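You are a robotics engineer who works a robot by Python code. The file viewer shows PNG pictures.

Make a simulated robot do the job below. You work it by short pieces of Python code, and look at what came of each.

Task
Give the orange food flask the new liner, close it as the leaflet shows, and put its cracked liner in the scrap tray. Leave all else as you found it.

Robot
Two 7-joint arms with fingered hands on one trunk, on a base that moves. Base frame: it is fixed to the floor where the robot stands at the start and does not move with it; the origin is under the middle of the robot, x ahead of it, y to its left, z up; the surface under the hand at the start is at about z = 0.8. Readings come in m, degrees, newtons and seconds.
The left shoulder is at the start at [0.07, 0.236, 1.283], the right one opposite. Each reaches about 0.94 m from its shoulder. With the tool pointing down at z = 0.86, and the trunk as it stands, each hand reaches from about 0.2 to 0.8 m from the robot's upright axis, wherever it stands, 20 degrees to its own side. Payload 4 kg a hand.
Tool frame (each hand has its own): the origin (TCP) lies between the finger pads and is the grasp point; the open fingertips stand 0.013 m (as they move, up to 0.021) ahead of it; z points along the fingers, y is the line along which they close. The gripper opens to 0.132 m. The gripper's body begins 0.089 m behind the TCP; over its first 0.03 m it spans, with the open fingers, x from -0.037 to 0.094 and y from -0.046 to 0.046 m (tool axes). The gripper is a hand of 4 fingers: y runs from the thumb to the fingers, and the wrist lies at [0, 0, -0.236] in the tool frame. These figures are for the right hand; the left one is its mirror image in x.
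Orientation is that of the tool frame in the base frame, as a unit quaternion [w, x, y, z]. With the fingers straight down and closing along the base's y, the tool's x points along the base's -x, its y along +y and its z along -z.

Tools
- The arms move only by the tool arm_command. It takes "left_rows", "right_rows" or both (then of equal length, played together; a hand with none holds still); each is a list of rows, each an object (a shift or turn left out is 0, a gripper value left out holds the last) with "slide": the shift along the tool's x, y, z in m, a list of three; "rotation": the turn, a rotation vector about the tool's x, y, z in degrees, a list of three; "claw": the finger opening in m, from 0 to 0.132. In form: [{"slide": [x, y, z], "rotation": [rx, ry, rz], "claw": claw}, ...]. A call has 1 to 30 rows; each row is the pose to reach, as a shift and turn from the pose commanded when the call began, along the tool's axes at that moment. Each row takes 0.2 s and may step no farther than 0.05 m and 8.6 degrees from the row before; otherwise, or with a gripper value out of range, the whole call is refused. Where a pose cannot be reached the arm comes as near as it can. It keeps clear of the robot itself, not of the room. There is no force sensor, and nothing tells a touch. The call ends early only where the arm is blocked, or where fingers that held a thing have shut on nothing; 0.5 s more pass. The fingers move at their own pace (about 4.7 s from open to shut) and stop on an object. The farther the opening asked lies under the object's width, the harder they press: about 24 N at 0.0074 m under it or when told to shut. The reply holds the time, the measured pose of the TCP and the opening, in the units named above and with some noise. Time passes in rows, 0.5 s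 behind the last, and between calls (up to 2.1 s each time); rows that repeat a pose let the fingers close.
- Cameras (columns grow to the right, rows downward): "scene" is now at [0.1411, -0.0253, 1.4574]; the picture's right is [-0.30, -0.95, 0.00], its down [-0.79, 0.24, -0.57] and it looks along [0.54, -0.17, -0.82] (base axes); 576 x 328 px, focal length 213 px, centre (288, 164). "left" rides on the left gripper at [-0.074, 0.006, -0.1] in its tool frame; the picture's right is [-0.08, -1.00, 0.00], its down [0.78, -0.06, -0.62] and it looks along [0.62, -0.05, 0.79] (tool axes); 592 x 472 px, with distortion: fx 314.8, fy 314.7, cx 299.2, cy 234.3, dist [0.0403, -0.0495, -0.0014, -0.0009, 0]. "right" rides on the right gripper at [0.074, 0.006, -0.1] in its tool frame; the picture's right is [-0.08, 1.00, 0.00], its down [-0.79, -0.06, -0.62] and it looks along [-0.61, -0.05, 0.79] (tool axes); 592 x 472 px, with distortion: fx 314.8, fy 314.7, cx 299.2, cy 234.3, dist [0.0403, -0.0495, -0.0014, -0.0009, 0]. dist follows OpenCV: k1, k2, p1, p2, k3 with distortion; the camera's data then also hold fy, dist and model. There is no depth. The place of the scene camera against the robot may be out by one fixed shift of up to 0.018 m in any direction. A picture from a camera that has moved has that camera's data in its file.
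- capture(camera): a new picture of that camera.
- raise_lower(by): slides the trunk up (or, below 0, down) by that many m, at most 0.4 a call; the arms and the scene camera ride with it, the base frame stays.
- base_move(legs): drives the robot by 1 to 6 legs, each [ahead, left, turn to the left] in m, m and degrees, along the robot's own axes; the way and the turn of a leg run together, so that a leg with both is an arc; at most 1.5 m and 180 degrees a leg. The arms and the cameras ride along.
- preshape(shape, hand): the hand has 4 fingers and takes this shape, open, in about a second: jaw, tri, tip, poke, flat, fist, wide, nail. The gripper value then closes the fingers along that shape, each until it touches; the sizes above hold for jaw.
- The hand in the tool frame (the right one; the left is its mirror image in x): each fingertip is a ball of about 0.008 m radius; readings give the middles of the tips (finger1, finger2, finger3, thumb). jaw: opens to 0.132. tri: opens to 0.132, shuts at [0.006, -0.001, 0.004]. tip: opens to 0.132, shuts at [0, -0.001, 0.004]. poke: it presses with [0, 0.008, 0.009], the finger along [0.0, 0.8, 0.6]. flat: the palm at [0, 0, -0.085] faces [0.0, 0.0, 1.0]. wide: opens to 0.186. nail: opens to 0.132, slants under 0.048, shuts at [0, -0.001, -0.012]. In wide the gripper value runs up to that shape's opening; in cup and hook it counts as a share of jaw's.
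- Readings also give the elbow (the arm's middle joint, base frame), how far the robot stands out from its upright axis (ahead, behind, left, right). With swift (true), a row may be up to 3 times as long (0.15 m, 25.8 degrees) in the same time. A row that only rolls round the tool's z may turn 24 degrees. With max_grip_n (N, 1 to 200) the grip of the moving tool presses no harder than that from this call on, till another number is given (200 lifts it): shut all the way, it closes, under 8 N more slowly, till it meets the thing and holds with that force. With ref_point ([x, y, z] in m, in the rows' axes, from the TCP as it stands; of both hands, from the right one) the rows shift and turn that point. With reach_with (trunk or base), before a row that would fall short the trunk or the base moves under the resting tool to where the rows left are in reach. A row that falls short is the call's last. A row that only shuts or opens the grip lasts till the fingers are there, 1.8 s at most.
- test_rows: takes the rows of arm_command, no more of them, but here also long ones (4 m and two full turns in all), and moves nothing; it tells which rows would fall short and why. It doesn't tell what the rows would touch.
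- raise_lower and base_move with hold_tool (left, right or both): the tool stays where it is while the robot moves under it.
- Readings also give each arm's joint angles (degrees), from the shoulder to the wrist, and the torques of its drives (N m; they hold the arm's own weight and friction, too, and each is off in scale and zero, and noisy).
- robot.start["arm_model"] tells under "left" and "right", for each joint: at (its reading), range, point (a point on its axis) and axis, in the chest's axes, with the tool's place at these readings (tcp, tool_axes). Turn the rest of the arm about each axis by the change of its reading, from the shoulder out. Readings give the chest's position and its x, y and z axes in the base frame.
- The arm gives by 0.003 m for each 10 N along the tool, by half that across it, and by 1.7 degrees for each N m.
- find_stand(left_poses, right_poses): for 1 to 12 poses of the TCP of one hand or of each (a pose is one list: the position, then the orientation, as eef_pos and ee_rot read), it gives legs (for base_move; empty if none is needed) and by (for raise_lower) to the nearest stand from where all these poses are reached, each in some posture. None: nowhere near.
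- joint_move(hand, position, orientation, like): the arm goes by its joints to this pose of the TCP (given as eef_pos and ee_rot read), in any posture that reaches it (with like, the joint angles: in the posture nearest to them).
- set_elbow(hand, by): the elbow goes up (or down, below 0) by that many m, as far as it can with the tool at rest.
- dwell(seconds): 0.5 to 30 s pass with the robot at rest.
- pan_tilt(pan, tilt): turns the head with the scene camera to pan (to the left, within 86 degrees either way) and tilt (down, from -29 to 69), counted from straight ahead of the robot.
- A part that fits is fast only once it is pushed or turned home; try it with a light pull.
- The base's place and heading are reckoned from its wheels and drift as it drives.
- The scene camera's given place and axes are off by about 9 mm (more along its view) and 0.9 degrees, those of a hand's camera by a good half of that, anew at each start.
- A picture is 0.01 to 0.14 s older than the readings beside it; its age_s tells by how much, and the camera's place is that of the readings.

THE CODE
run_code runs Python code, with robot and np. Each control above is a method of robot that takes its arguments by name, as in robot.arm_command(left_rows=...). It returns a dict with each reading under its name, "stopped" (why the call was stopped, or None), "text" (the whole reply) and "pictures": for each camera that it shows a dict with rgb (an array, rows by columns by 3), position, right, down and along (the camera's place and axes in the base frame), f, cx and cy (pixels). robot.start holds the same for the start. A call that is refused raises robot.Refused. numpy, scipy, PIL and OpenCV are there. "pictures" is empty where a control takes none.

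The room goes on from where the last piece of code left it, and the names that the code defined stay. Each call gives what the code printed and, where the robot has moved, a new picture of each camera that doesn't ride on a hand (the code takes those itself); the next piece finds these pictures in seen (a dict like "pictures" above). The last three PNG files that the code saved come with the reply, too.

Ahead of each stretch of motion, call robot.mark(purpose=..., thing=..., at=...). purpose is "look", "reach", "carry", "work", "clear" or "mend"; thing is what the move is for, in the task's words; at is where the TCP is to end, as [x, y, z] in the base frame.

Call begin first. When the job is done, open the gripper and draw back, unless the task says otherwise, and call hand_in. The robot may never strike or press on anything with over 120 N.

Request:
begin()

```text
The code runs in /workdir/runs/start0.
clock: 0.0
left_eef_pos: [0.5808, 0.3378, 1.1593]
left_ee_rot: [0.0, 0.001, 1.0, 0.0]
left_opening: 0.1317
left_shape: jaw
left_fingertips: [[-0.0241, 0.0735, 0.0046], [0.0002, 0.0736, 0.0049], [0.0234, 0.0739, 0.0046], [0.0003, -0.0754, 0.0038]]
left_joint angles: [133.4, 36.7, -130.9, 82.0, -83.8, 34.5, -145.2]
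left_joint torques: [19.77, -5.74, 6.25, -4.26, -0.05, -0.06, 0.16]
left_elbow: [0.2969, 0.4238, 1.4719]
right_eef_pos: [0.552, -0.0977, 1.1851]
right_ee_rot: [0.0, 0.0, 1.0, 0.0]
right_opening: 0.1318
right_shape: jaw
right_fingertips: [[0.0234, 0.0738, 0.0053], [0.0003, 0.074, 0.0052], [-0.0227, 0.075, 0.0052], [0.0, -0.0755, 0.0039]]
right_joint angles: [129.5, 16.9, -112.5, 86.3, -83.7, 37.8, 64.0]
right_joint torques: [19.58, 1.71, 7.4, -3.7, 0.03, 0.1, 0.05]
right_elbow: [0.3419, -0.307, 1.4926]
trunk travel left (down, up): [-0.762, 0.178]
robot x, y, heading: [-0.0041, -0.0004, -0.2]
stands out: [0.681, 0.288, 0.51, 0.385]
chest position: [0.0049, -0.0005, 1.2832]
chest axes: [[1.0, 0.0, -0.0039], [0.0, 1.0, -0.0008], [0.0039, 0.0008, 1.0]]
head pan, tilt: [-17.3, 55.2]
at 0 s; pictures: scene
```

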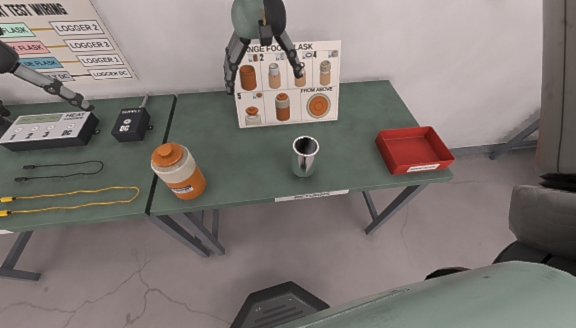

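```python
from PIL import Image
import json
print(robot.start.keys())
print(robot.start['arm_model'])
def save(p,name,s=1):
    im=Image.fromarray(p['rgb'])
    if s!=1: im=im.resize((int(im.width*s),int(im.height*s)),Image.LANCZOS)
    im.save(name)
P={}
for c in ['scene','left','right']:
    r=robot.capture(camera=c)
    p=r['pictures'][c];P[c]=p
    print(c,{k:v for k,v in p.items() if k!='rgb'})
    save(p,c+'.png',3 if c=='scene' else 2)
print(r['text'])
```

```text
dict_keys(['stopped', 'text', 'clock', 'left_eef_pos', 'left_ee_rot', 'left_opening', 'left_shape', 'left_fingertips', 'left_joint angles', 'left_joint torques', 'left_elbow', 'right_eef_pos', 'right_ee_rot', 'right_opening', 'right_shape', 'right_fingertips', 'right_joint angles', 'right_joint torques', 'right_elbow', 'trunk travel left (down, up)', 'robot x, y, heading', 'stands out', 'chest position', 'chest axes', 'head pan, tilt', 'pictures', 'arm_model'])
{'left': {'at': [133.4, 36.7, -130.88, 81.99, -83.78, 34.54, -145.2], 'range': [[-66.0, 170.0], [-23.0, 147.0], [-147.0, 147.0], [2.0, 144.0], [-84.0, 84.0], [-115.0, 115.0], [-172.0, 172.0]], 'point': [[0.065, 0.1612, 0.0007], [0.065, 0.2344, 0.0007], [0.1255, 0.2967, 0.0584], [0.291, 0.4228, 0.188], [0.5443, 0.2992, 0.1824], [0.5702, 0.3358, 0.118], [0.5706, 0.3359, 0.063]], 'axis': [[0.0, -1.0, -0.0008], [-0.69, -0.0006, 0.7239], [-0.5804, -0.5972, -0.5537], [0.2385, 0.5255, -0.8167], [-0.4662, -0.6758, -0.5709], [-0.821, 0.5708, -0.0052], [-0.007, -0.0009, 1.0]], 'slides': [False, False, False, False, False, False, False], 'tcp': [0.5718, 0.3361, -0.1184], 'tool_axes': [[-1.0, 0.0001, -0.007], [0.0001, 1.0, 0.0009], [0.007, 0.0009, -1.0]]}, 'right': {'at': [129.5, 16.87, -112.5, 86.28, -83.7, 37.82, 63.98], 'range': [[-66.0, 170.0], [-23.0, 147.0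], [-147.0, 147.0], [2.0, 144.0], [-84.0, 84.0], [-115.0, 115.0], [-172.0, 172.0]], 'point': [[0.065, -0.1633, 0.0004], [0.065, -0.2366, 0.0003], [0.1417, -0.2669, 0.0641], [0.3348, -0.3098, 0.2089], [0.4963, -0.0788, 0.2052], [0.54, -0.0998, 0.1435], [0.5404, -0.0998, 0.0885]], 'axis': [[0.0, -1.0, -0.0008], [0.6391, 0.0006, -0.7691], [0.736, -0.2907, 0.6114], [-0.5051, 0.3655, 0.7819], [0.7052, -0.3475, 0.618], [0.4391, 0.8984, 0.004], [0.0073, 0.0009, -1.0]], 'slides': [False, False, False, False, False, False, False], 'tcp': [0.5417, -0.0996, -0.0928], 'tool_axes': [[-1.0, 0.0004, -0.0073], [0.0004, 1.0, 0.0009], [0.0073, 0.0009, -1.0]]}}
scene {'position': array([ 0.1411, -0.0253,  1.4574]), 'right': array([-0.2973, -0.9548,  0.002 ]), 'down': array([-0.7866,  0.2438, -0.5673]), 'along': array([ 0.5411, -0.1702, -0.8235]), 'f': 212.9, 'cx': 288.0, 'cy': 164.0, 'age_s': 0.037}
left {'position': array([0.6539, 0.3442, 1.26  ]), 'right': array([ 7.820e-02, -9.969e-01,  5.000e-04]), 'down': array([-0.785 , -0.0613,  0.6164]), 'along': array([-0.6146, -0.0486, -0.7874]), 'f': 314.8, 'cx': 299.2, 'cy': 234.3, 'fy': 314.7, 'dist': array([ 0.0403, -0.0495, -0.0014, -0.0009,  0.    ]), 'model': 'radial', 'age_s': 0.042}
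right {'position': array([ 0.4783, -0.091 ,  1.2867]), 'right': array([ 7.78e-02,  9.97e-01, -5.00e-04]), 'down': array([ 0.7854, -0.0609,  0.6159]), 'along': array([ 0.614 , -0.0483, -0.7878]), 'f': 314.8, 'cx': 299.2, 'cy': 234.3, 'fy': 314.7, 'dist': array([ 0.0403, -0.0495, -0.0014, -0.0009,  0.    ]), 'model': 'radial', 'age_s': 0.025}
taken
at 0 s; pictures: scene.png, left.png, right.png
```

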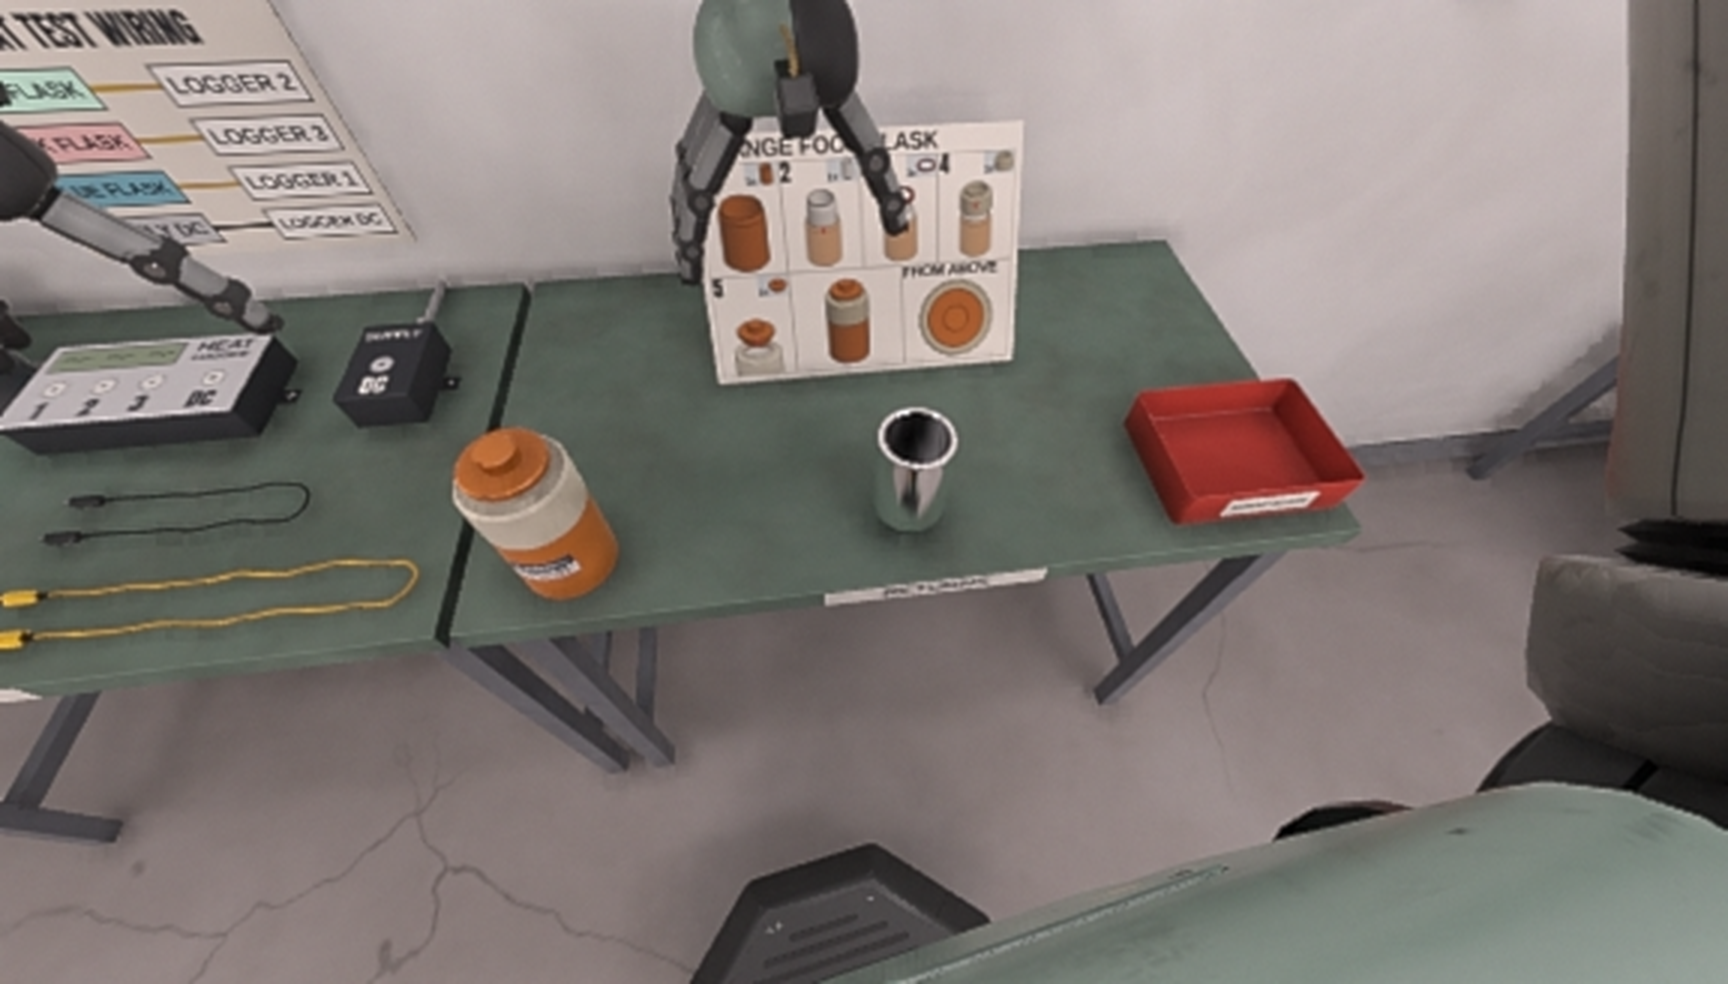

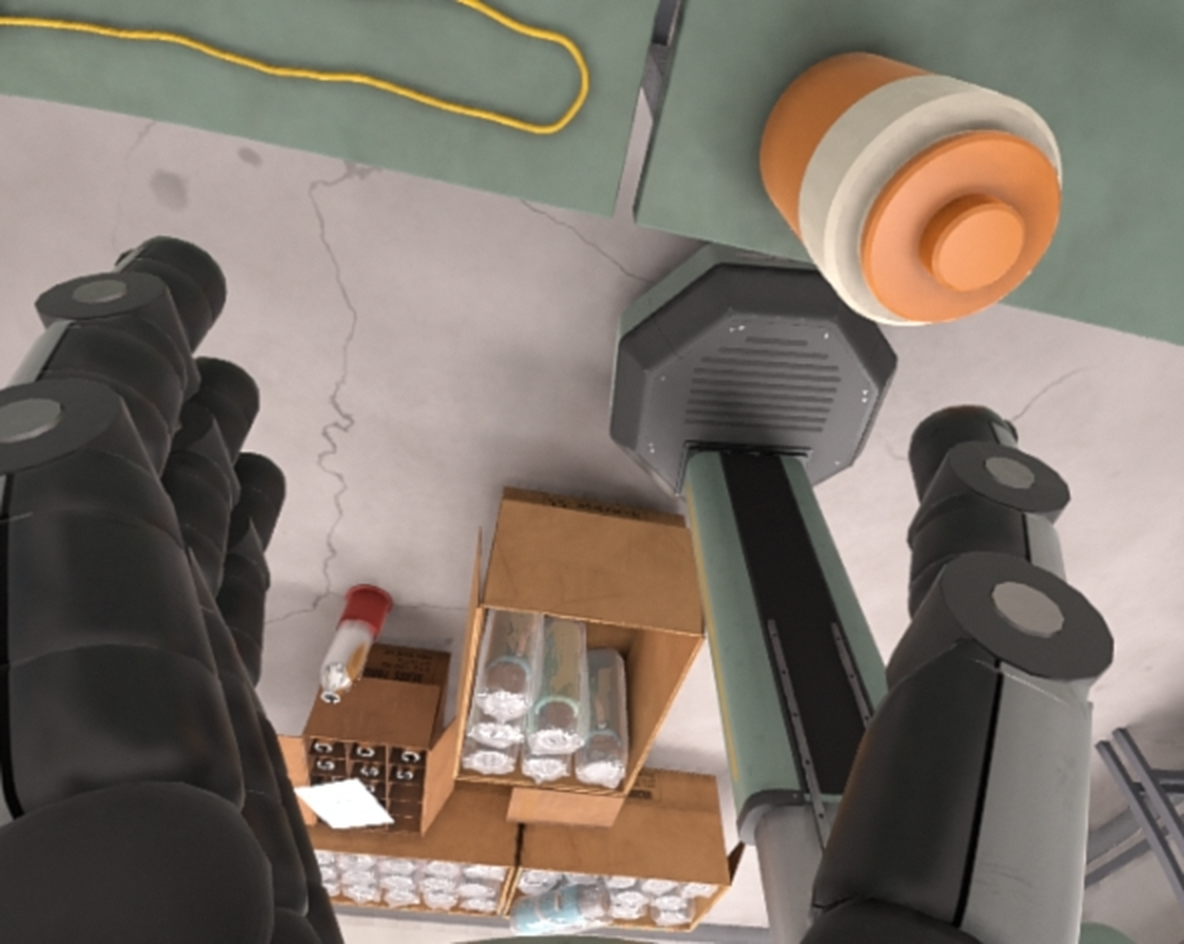

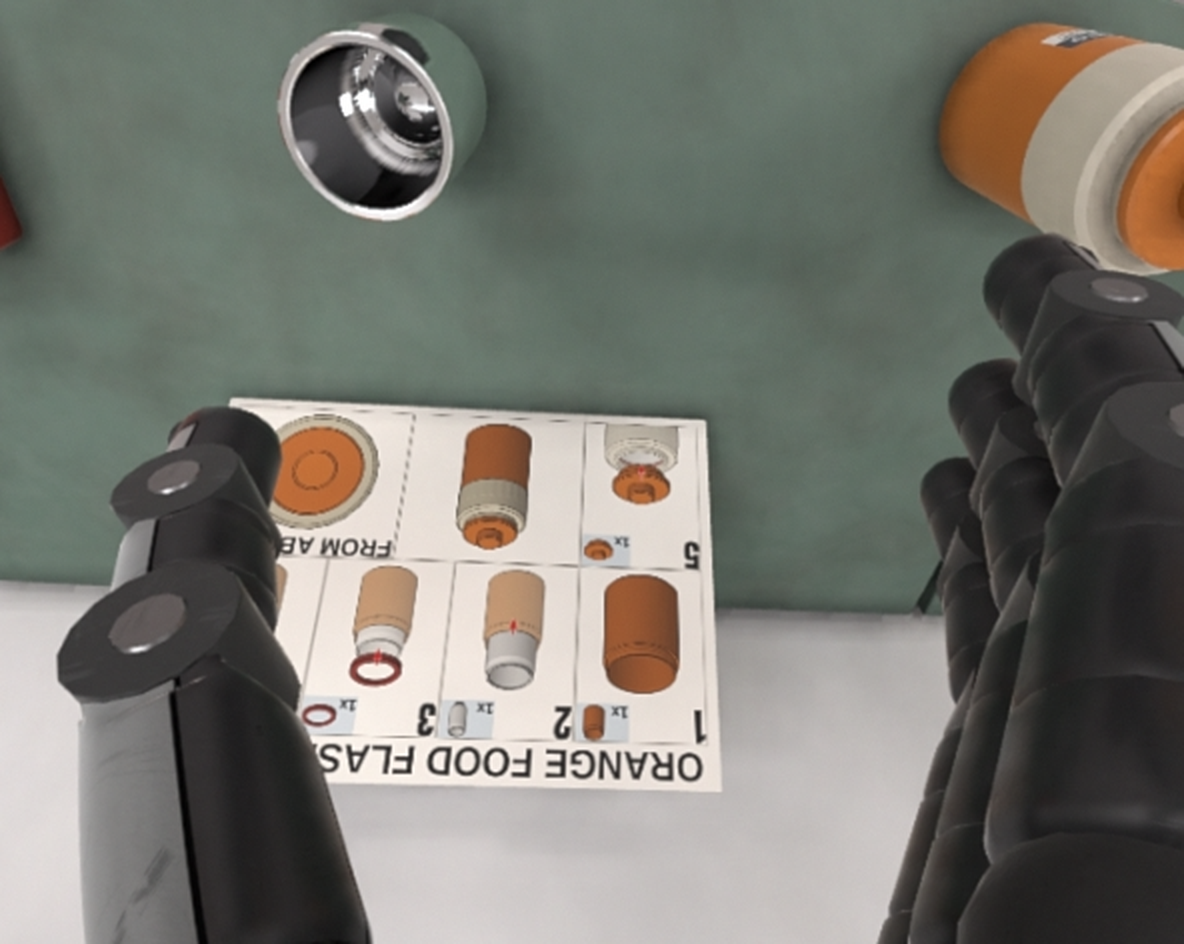

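```python
def cap(c,n=1):
    ims=[];
    for i in range(n):
        p=robot.capture(camera=c)['pictures'][c]
        ims.append(p['rgb'].astype(float))
    p=dict(p);p['rgb']=np.clip(np.mean(ims,0),0,255).round().astype(np.uint8)
    return p
def crop(p,box,name,s=6,rot=0):
    im=Image.fromarray(p['rgb']).crop(box)
    im=im.resize((int(im.width*s),int(im.height*s)),Image.BICUBIC)
    if rot: im=im.rotate(rot,expand=True)
    im.save(name)
for c in P: P[c]=cap(c,8)
P0=dict(P)
crop(P['right'],(110,190,370,400),'a.png',6,180)
crop(P['scene'],(225,30,350,135),'b.png',10)
crop(P['scene'],(135,120,335,215),'c.png',7)
```

```text
at 0 s; pictures: a.png, b.png, c.png
```

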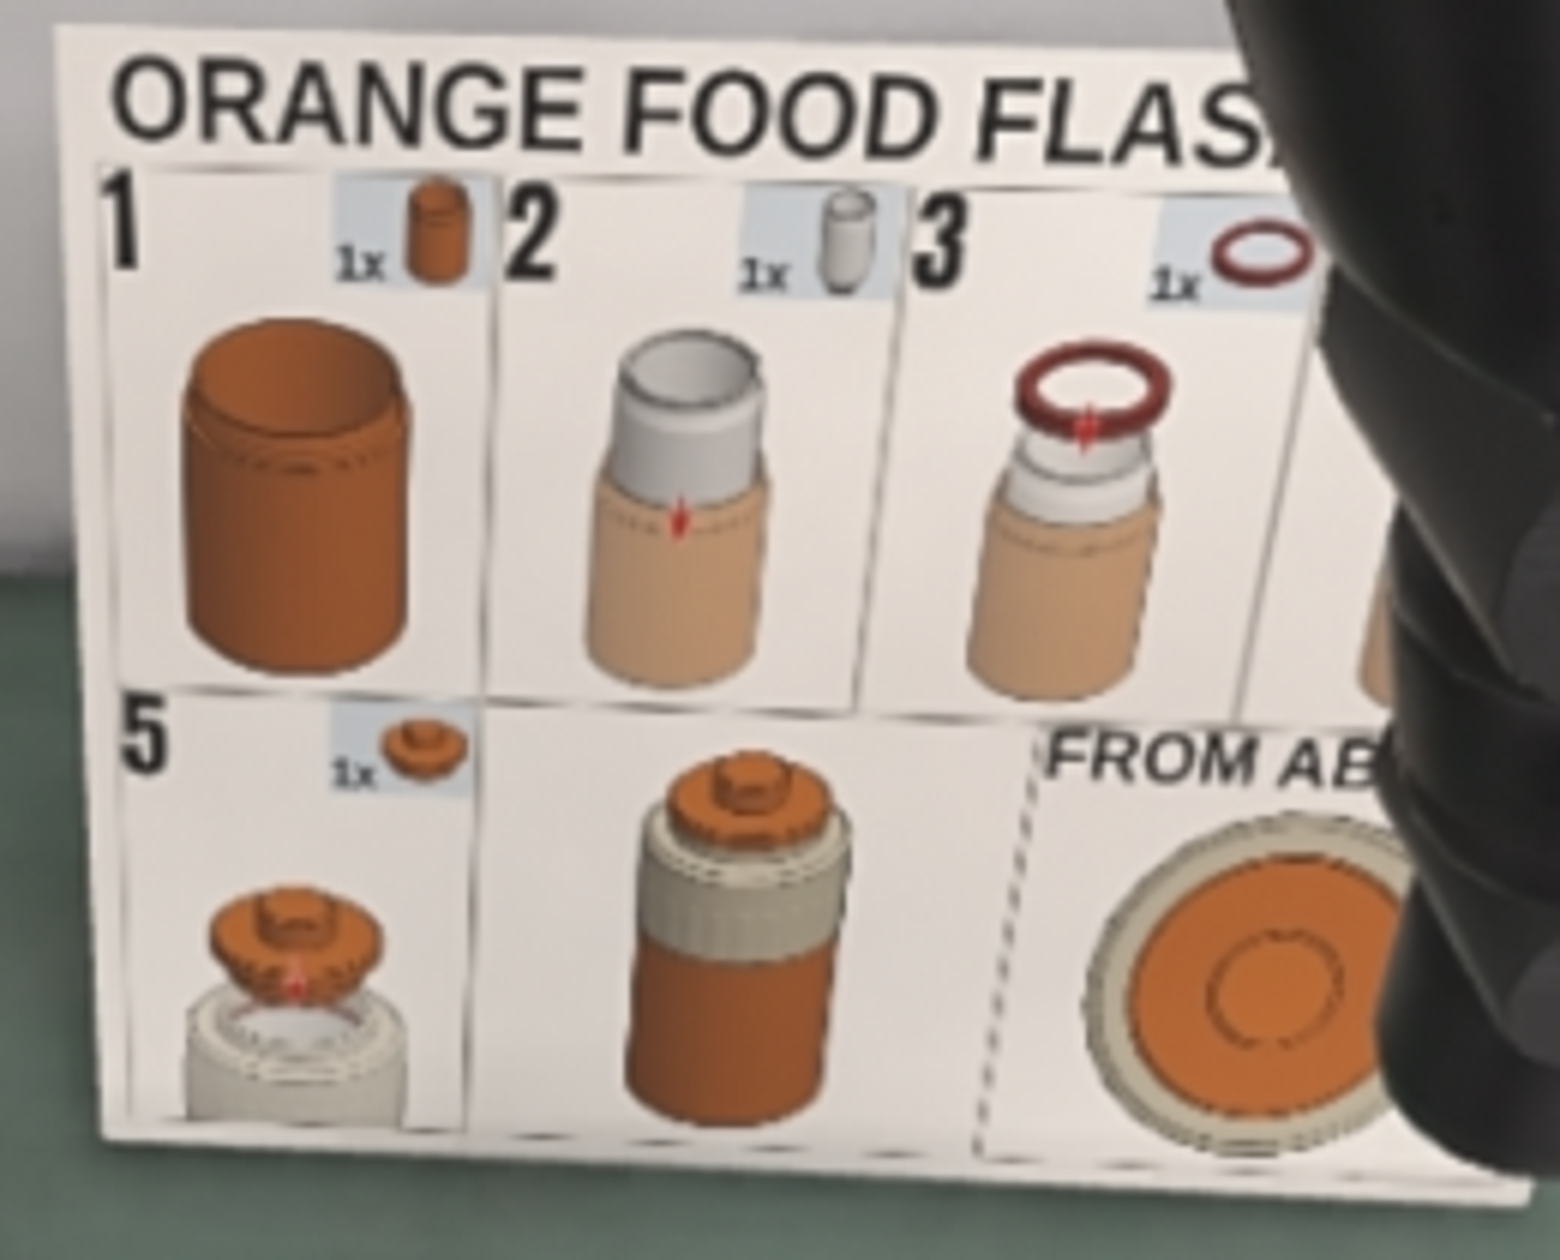

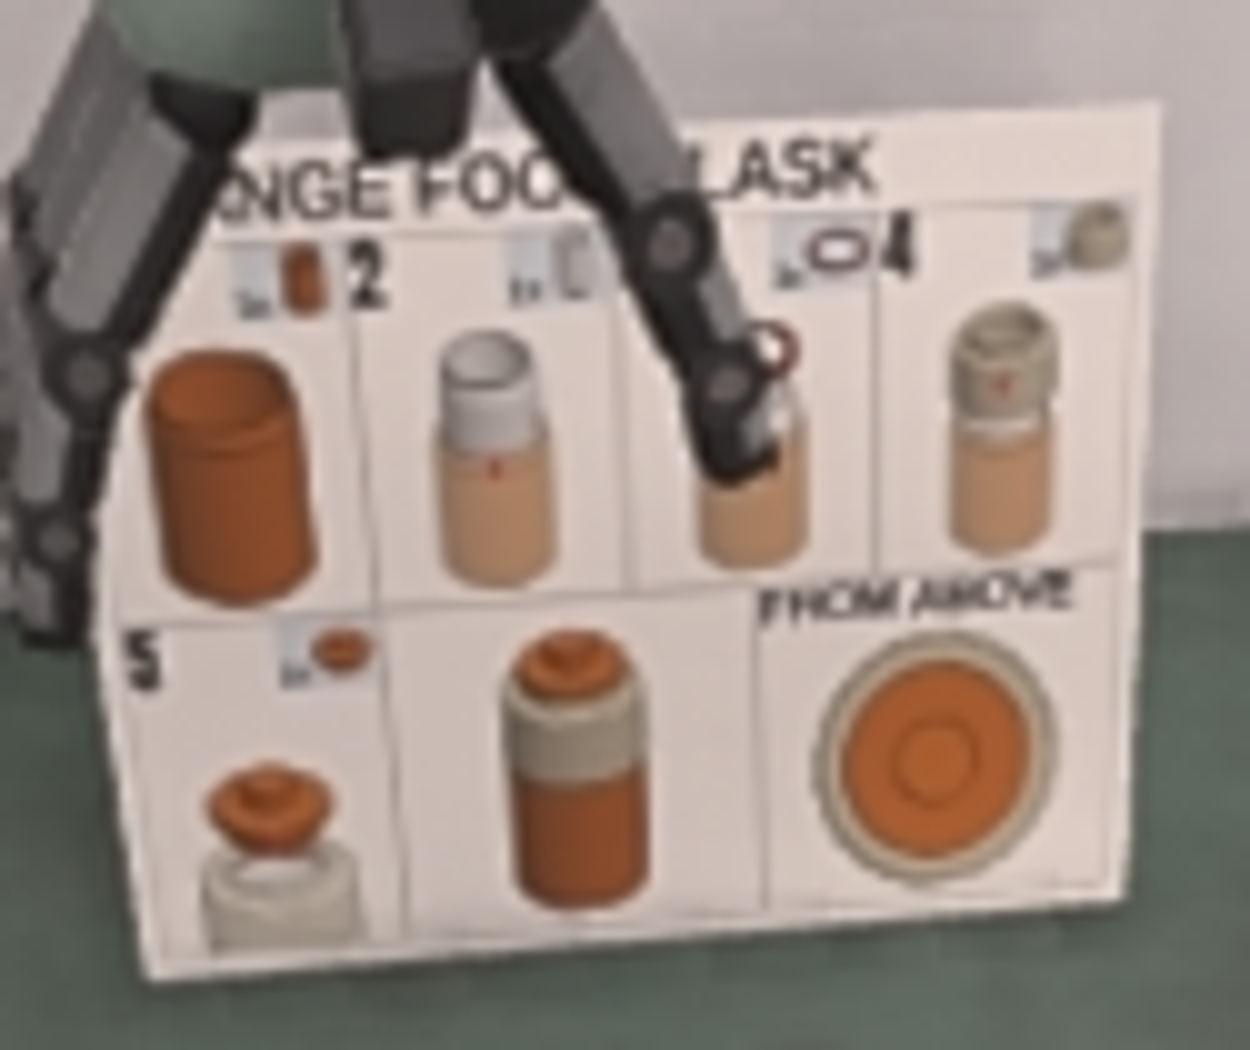

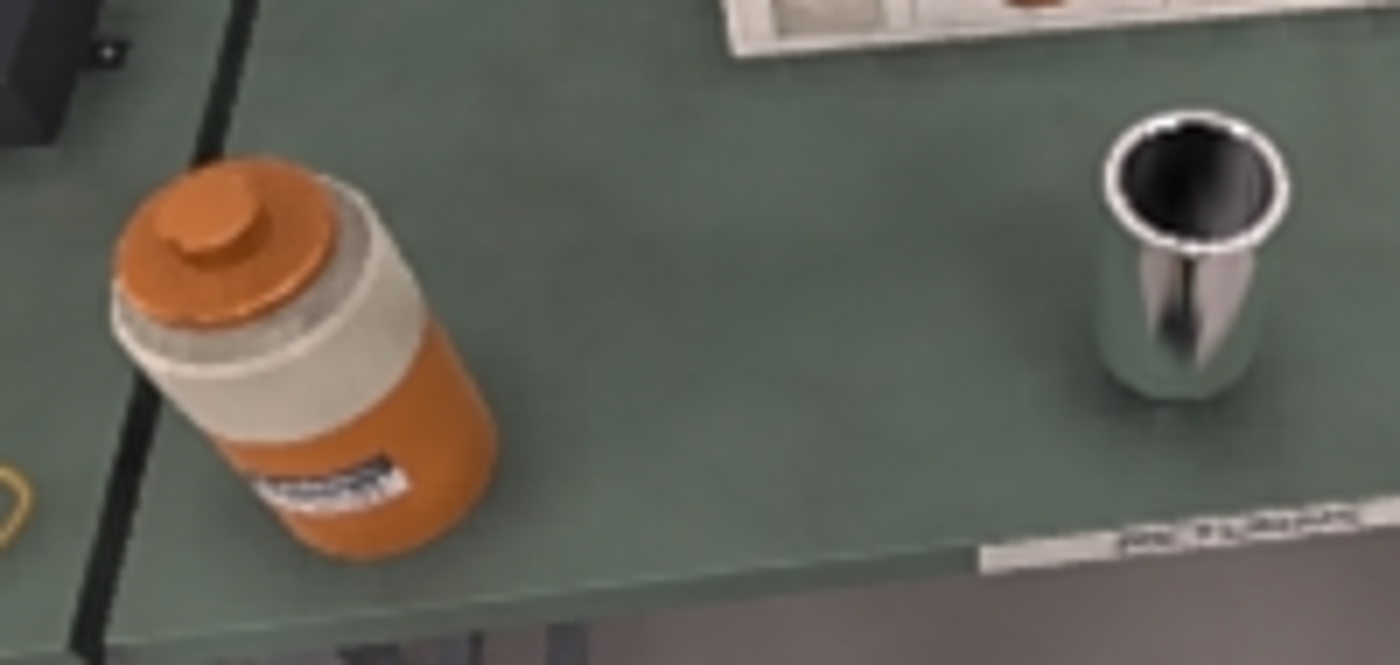

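```python
import cv2
from scipy.spatial.transform import Rotation as R, Slerp
from scipy.optimize import least_squares
def Kd(p):
    K=np.array([[p['f'],0,p['cx']],[0,p.get('fy',p['f']),p['cy']],[0,0,1.]])
    return K,np.array(p.get('dist',np.zeros(5)),float)
def camR(p):
    M=np.array([p['right'],p['down'],p['along']]).T
    u,s,vt=np.linalg.svd(M);return u@vt
def ray(p,uv):
    K,d=Kd(p)
    n=cv2.undistortPoints(np.array(uv,float).reshape(-1,1,2),K,d).reshape(-1,2)
    v=np.c_[n,np.ones(len(n))]@camR(p).T
    return v/np.linalg.norm(v,axis=1)[:,None]
def onz(p,uv,z):
    v=ray(p,uv);o=np.array(p['position'])
    return o+v*((z-o[2])/v[:,2])[:,None]
def proj(p,X):
    K,d=Kd(p)
    Xc=(np.array(X,float).reshape(-1,3)-p['position'])@camR(p)
    return cv2.projectPoints(Xc,np.zeros(3),np.zeros(3),K,d)[0].reshape(-1,2)
def tri(obs):
    A=np.zeros((3,3));b=np.zeros(3)
    for p,uv in obs:
        v=ray(p,uv)[0];M=np.eye(3)-np.outer(v,v);A+=M;b+=M@p['position']
    X=np.linalg.solve(A,b)
    return X,[np.round(proj(p,X)[0]-uv,1) for p,uv in obs]
from PIL import ImageDraw
def grid(p,box,name,s=8,step=10,curves=None):
    im=Image.fromarray(p['rgb']).crop(box)
    im=im.resize((int(im.width*s),int(im.height*s)),Image.BICUBIC)
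    d=ImageDraw.Draw(im)
    for x in range((box[0]//step+1)*step,box[2],step):
        X=(x-box[0]+.5)*s; d.line([(X,0),(X,8)],fill='yellow'); d.text((X+2,8),str(x),fill='yellow')
        for y in range((box[1]//step+1)*step,box[3],step):
            Y=(y-box[1]+.5)*s; d.ellipse([X-1,Y-1,X+1,Y+1],fill='cyan')
    for y in range((box[1]//step+1)*step,box[3],step):
        Y=(y-box[1]+.5)*s; d.line([(0,Y),(8,Y)],fill='yellow'); d.text((10,Y-5),str(y),fill='yellow')
    if curves is not None:
        for c in curves:
            uv=proj(p,c)
            for u,v in uv:
                X=(u-box[0]+.5)*s;Y=(v-box[1]+.5)*s
                d.ellipse([X-1.2,Y-1.2,X+1.2,Y+1.2],fill=(0,0,255))
    im.save(name)
def circ(x,y,z,r,n=72):
    t=np.linspace(0,2*np.pi,n,endpoint=False)
    return np.c_[x+r*np.cos(t),y+r*np.sin(t),np.full(n,z)]
grid(P['left'],(370,15,545,175),'a.png',7)
grid(P['right'],(455,0,592,150),'b.png',7)
grid(P['scene'],(142,135,215,208),'c.png',14)
print(tri([(P['left'],(488.5,123)),(P['scene'],(164.3,149.3))]))
print(tri([(P['right'],(183,61)),(P['scene'],(305.3,145.5))]))
```

```text
(array([0.58061769, 0.18620868, 1.00697997]), [array([ 1.5, -0.7]), array([-0.3,  0.3])])
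(array([ 0.52575762, -0.20342231,  0.94913741]), [array([ 1.5, -0.2]), array([ 0.4, -0.2])])
at 0 s; pictures: a.png, b.png, c.png
```

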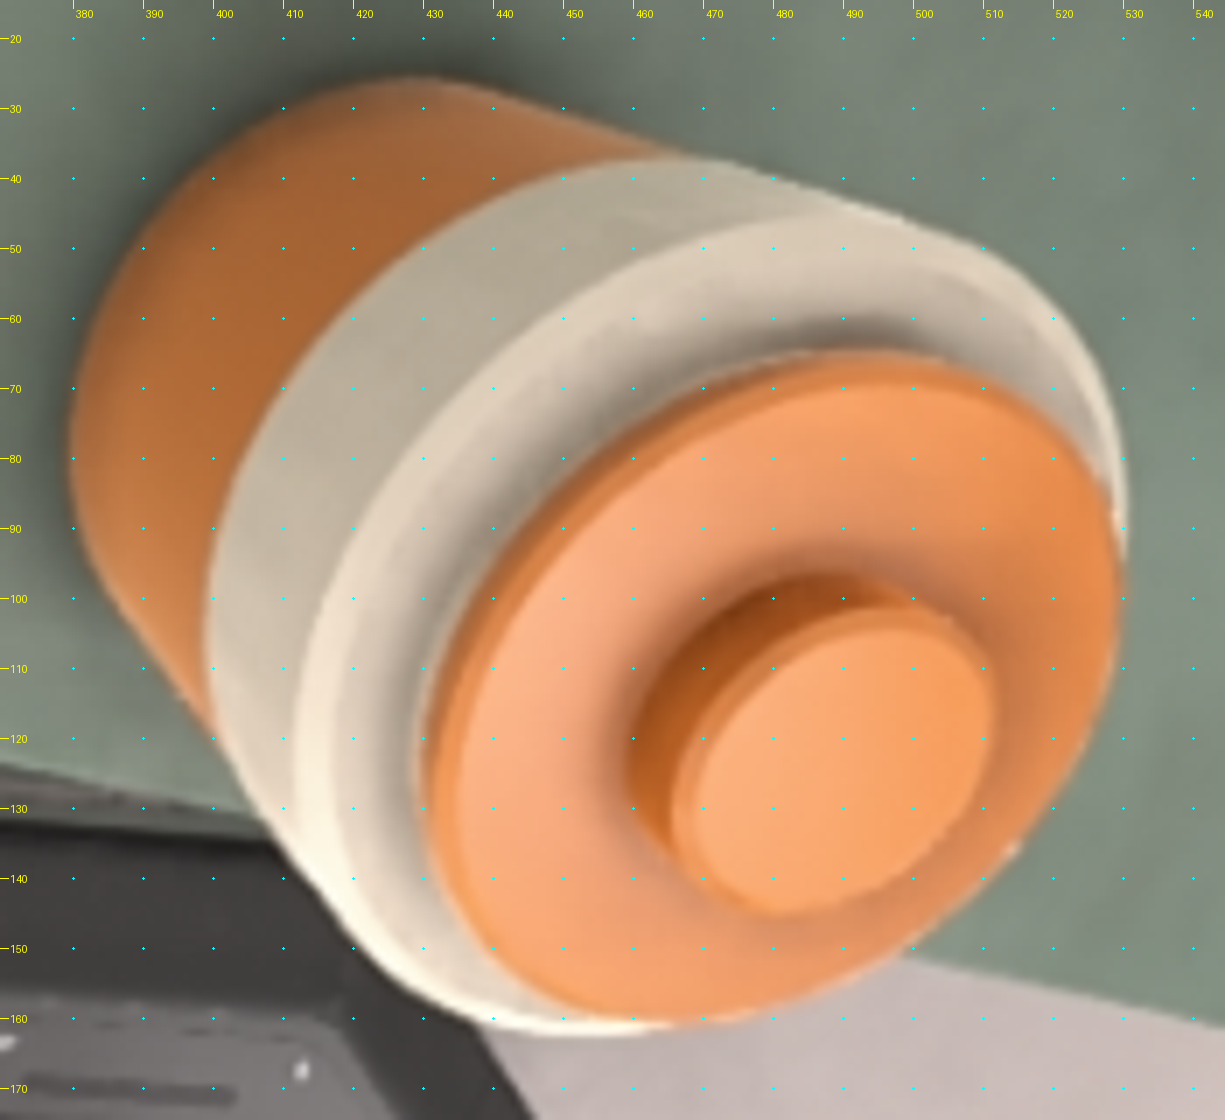

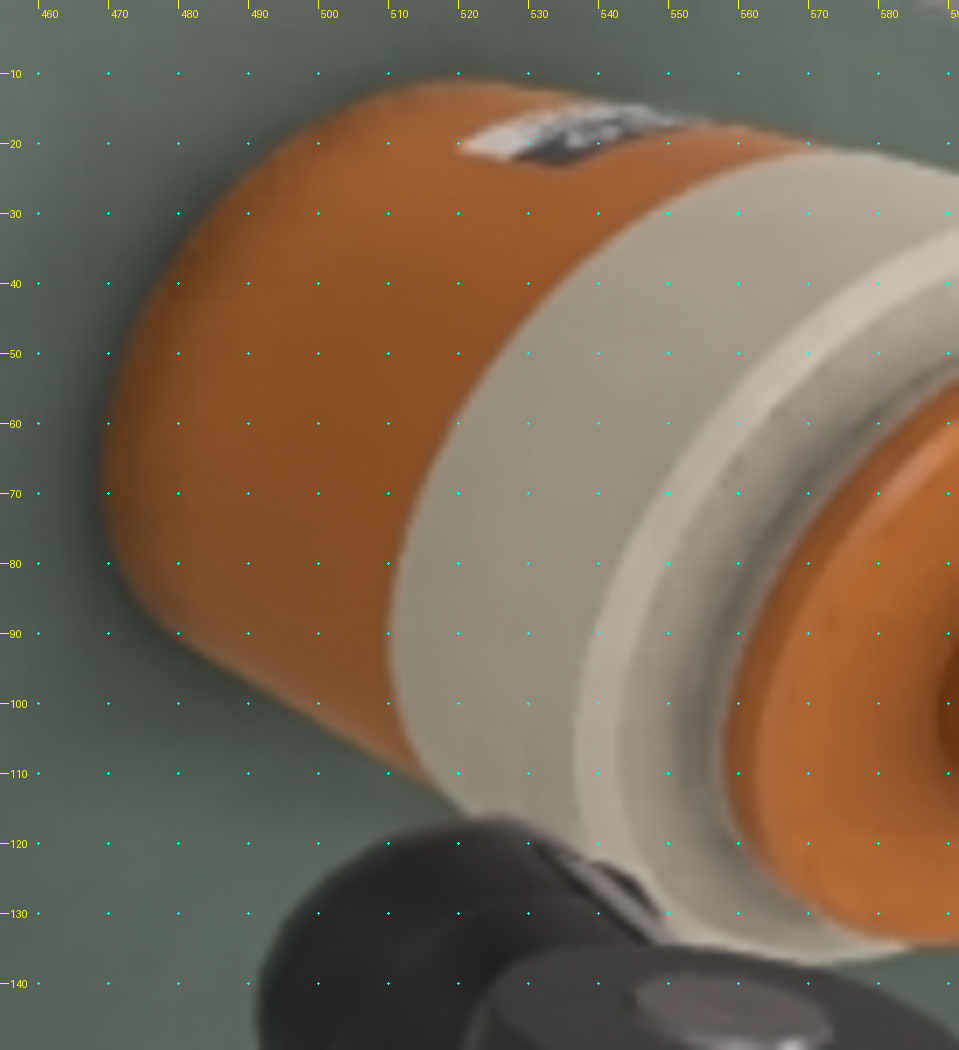

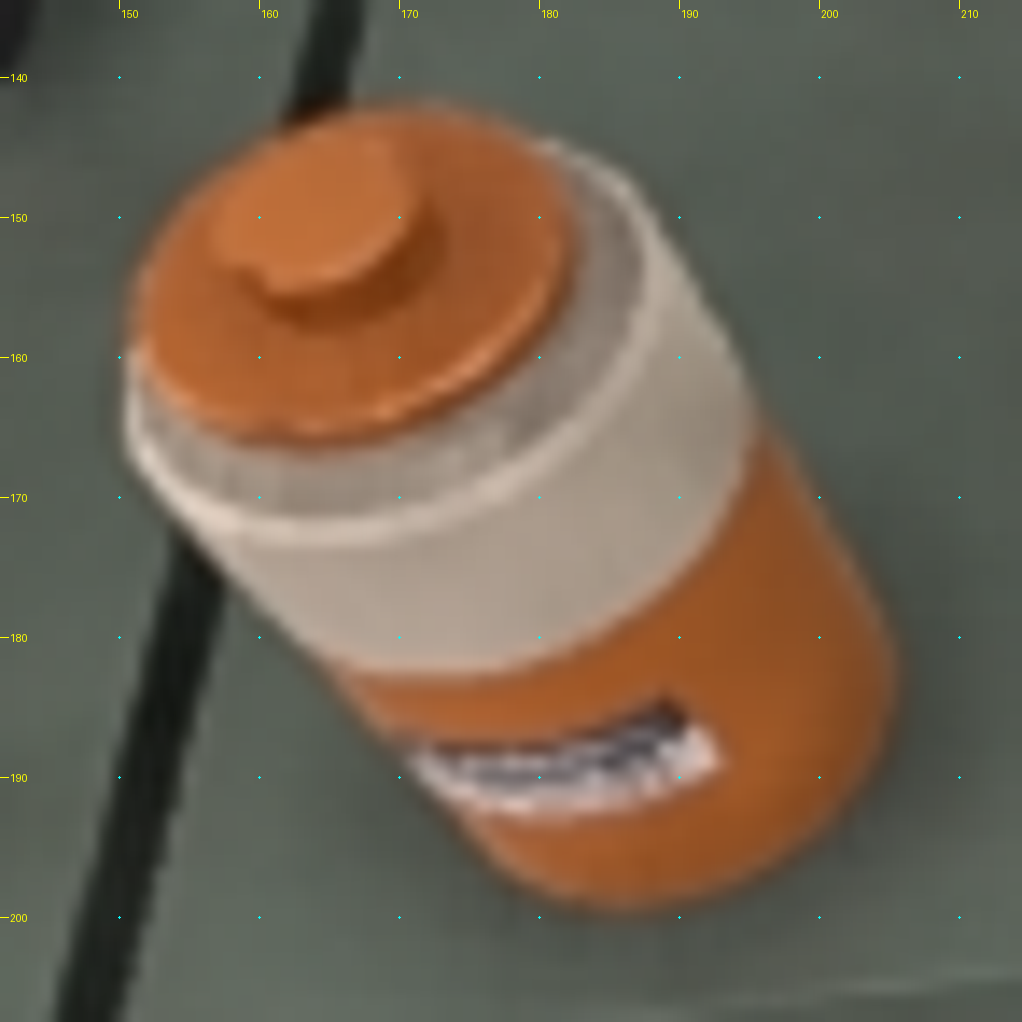

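```python
def cp(pts,box,s): return np.array(pts,float)/s+np.array(box[:2])-.5
L=lambda pts:cp(pts,(370,15),7); Rr=lambda pts:cp(pts,(455,0),7); S=lambda pts:cp(pts,(142,135),14)
obs=[('left','bb',L([(69,440),(85,350),(130,260),(200,172),(300,103),(400,77),(470,85),(80,535)])),
('left','cb',L([(205,610),(225,490),(280,385),(360,290),(450,222),(560,172),(660,157),(212,705)])),
('left','ct',L([(294,750),(310,630),(370,490),(470,375),(580,287),(700,230),(820,212),(305,860)])),
('left','ci',L([(330,770),(350,640),(420,510),(520,400),(640,320),(760,270),(880,262)])),
('left','sb',L([(422,780),(445,650),(510,530),(600,440),(700,385),(850,348),(960,365)])),
('left','st',L([(460,820),(480,690),(550,570),(650,470),(760,408),(880,383),(980,402),(1060,460),(1120,610),(1090,735),(1010,860),(900,955),(780,1010),(560,1000),(485,925)])),
('left','kt',L([(692,800),(720,725),(790,660),(880,628),(960,660),(994,720),(965,810),(880,885),(780,914),(715,880)])),
('left','kb',L([(625,750),(650,680),(720,610),(820,573),(640,825)])),
('right','bb',Rr([(102,470),(120,365),(170,260),(250,170),(350,103),(450,80),(125,575)])),
('right','cb',Rr([(388,650),(405,535),(460,410),(540,300),(640,220),(740,170),(830,150),(410,750)])),
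('right','ct',Rr([(573,750),(590,620),(640,500),(720,390),(820,295),(950,228)])),
('right','ci',Rr([(617,740),(635,620),(690,500),(770,400),(860,325),(950,277),(635,850)])),
('right','sb',Rr([(723,750),(740,650),(800,530),(880,440),(950,385),(750,850)])),
('right','st',Rr([(757,760),(775,660),(830,560),(900,480)])),
('scene','bb',S([(897,680),(870,770),(800,845),(700,897),(610,910),(520,880)])),
('scene','cb',S([(757,440),(720,530),(640,610),(540,660),(430,675),(345,665)])),
('scene','ct',S([(660,300),(620,390),(540,470),(430,530),(310,545),(200,525)])),
('scene','sb',S([(578,260),(540,345),(450,420),(320,452),(220,440)])),
('scene','kt',S([(213,235),(245,170),(320,130),(390,145),(420,195),(380,260),(300,293)])),
]
def adj(p,d):
    q=dict(p);M=camR(p);M2=M@R.from_rotvec(d[3:]).as_matrix()
    q['position']=p['position']+M@d[:3];q['right'],q['down'],q['along']=M2.T;return q
def cres(p,uv,x,y,z,r):
    X=onz(p,uv,z);d=X[:,:2]-[x,y];n=np.linalg.norm(d,axis=1)
    Q=np.c_[d/n[:,None]*r+[x,y],np.full(len(d),z)]
    T=Q+np.c_[-d[:,1],d[:,0],0*n]/n[:,None]*1e-4
    a=proj(p,Q);t=proj(p,T)-a;t/=np.linalg.norm(t,axis=1)[:,None]
    e=uv-a
    return e[:,0]*t[:,1]-e[:,1]*t[:,0]
names=['bb','cb','ct','ci','sb','st','kt','kb']
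z0=[.8,.92,.975,.98,.985,.99,1.007,.992];r0=[.055,.055,.055,.05,.042,.04,.017,.017]
cams=['left','right','scene']
def f(v):
    res=[]
    D={c:v[18+6*i:24+6*i] for i,c in enumerate(cams)}
    for c,n,uv in obs:
        i=names.index(n);res+=list(cres(adj(P0[c],D[c]),uv,v[0],v[1],v[2+i],v[10+i])/.5)
    for c in cams:
        s=(.008,np.radians(.6)) if c=='scene' else (.003,np.radians(.35))
        res+=list(D[c][:3]/s[0])+list(D[c][3:]/s[1])
    return np.array(res)
s=least_squares(f,np.r_[.58,.186,z0,r0,np.zeros(18)],x_scale=.01)
v=s.x;sd=np.sqrt(np.diag(np.linalg.inv(s.jac.T@s.jac)))
print(v[:2],sd[:2],np.std(s.fun))
for i,n in enumerate(names):print(n,v[2+i].round(4),v[10+i].round(4),sd[2+i].round(4),sd[10+i].round(4))
print(v[18:].reshape(3,6).round(4))
grid(P['right'],(125,0,255,120),'a.png',9)
grid(P['scene'],(280,125,335,185),'b.png',16)
grid(P['scene'],(360,110,470,190),'c.png',11)
```

```text
[0.57622498 0.18754488] [0.00235512 0.00242855] 0.9821074436793903
bb 0.7994 0.0518 0.0059 0.0007
cb 0.9101 0.0523 0.0045 0.0006
ct 0.9601 0.0524 0.004 0.0006
ci 0.9632 0.0476 0.004 0.0005
sb 0.9756 0.0406 0.0038 0.0005
st 0.9818 0.0382 0.0038 0.0004
kt 0.9981 0.0165 0.0036 0.0002
kb 0.9807 0.0176 0.0039 0.0005
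[[-0.0006 -0.0007  0.0028  0.0027 -0.0118 -0.008 ]
 [-0.0014  0.0031 -0.0019 -0.0027  0.0004  0.0028]
 [-0.0072  0.0046  0.0039  0.0006  0.0114 -0.0142]]
at 0 s; pictures: a.png, b.png, c.png
```

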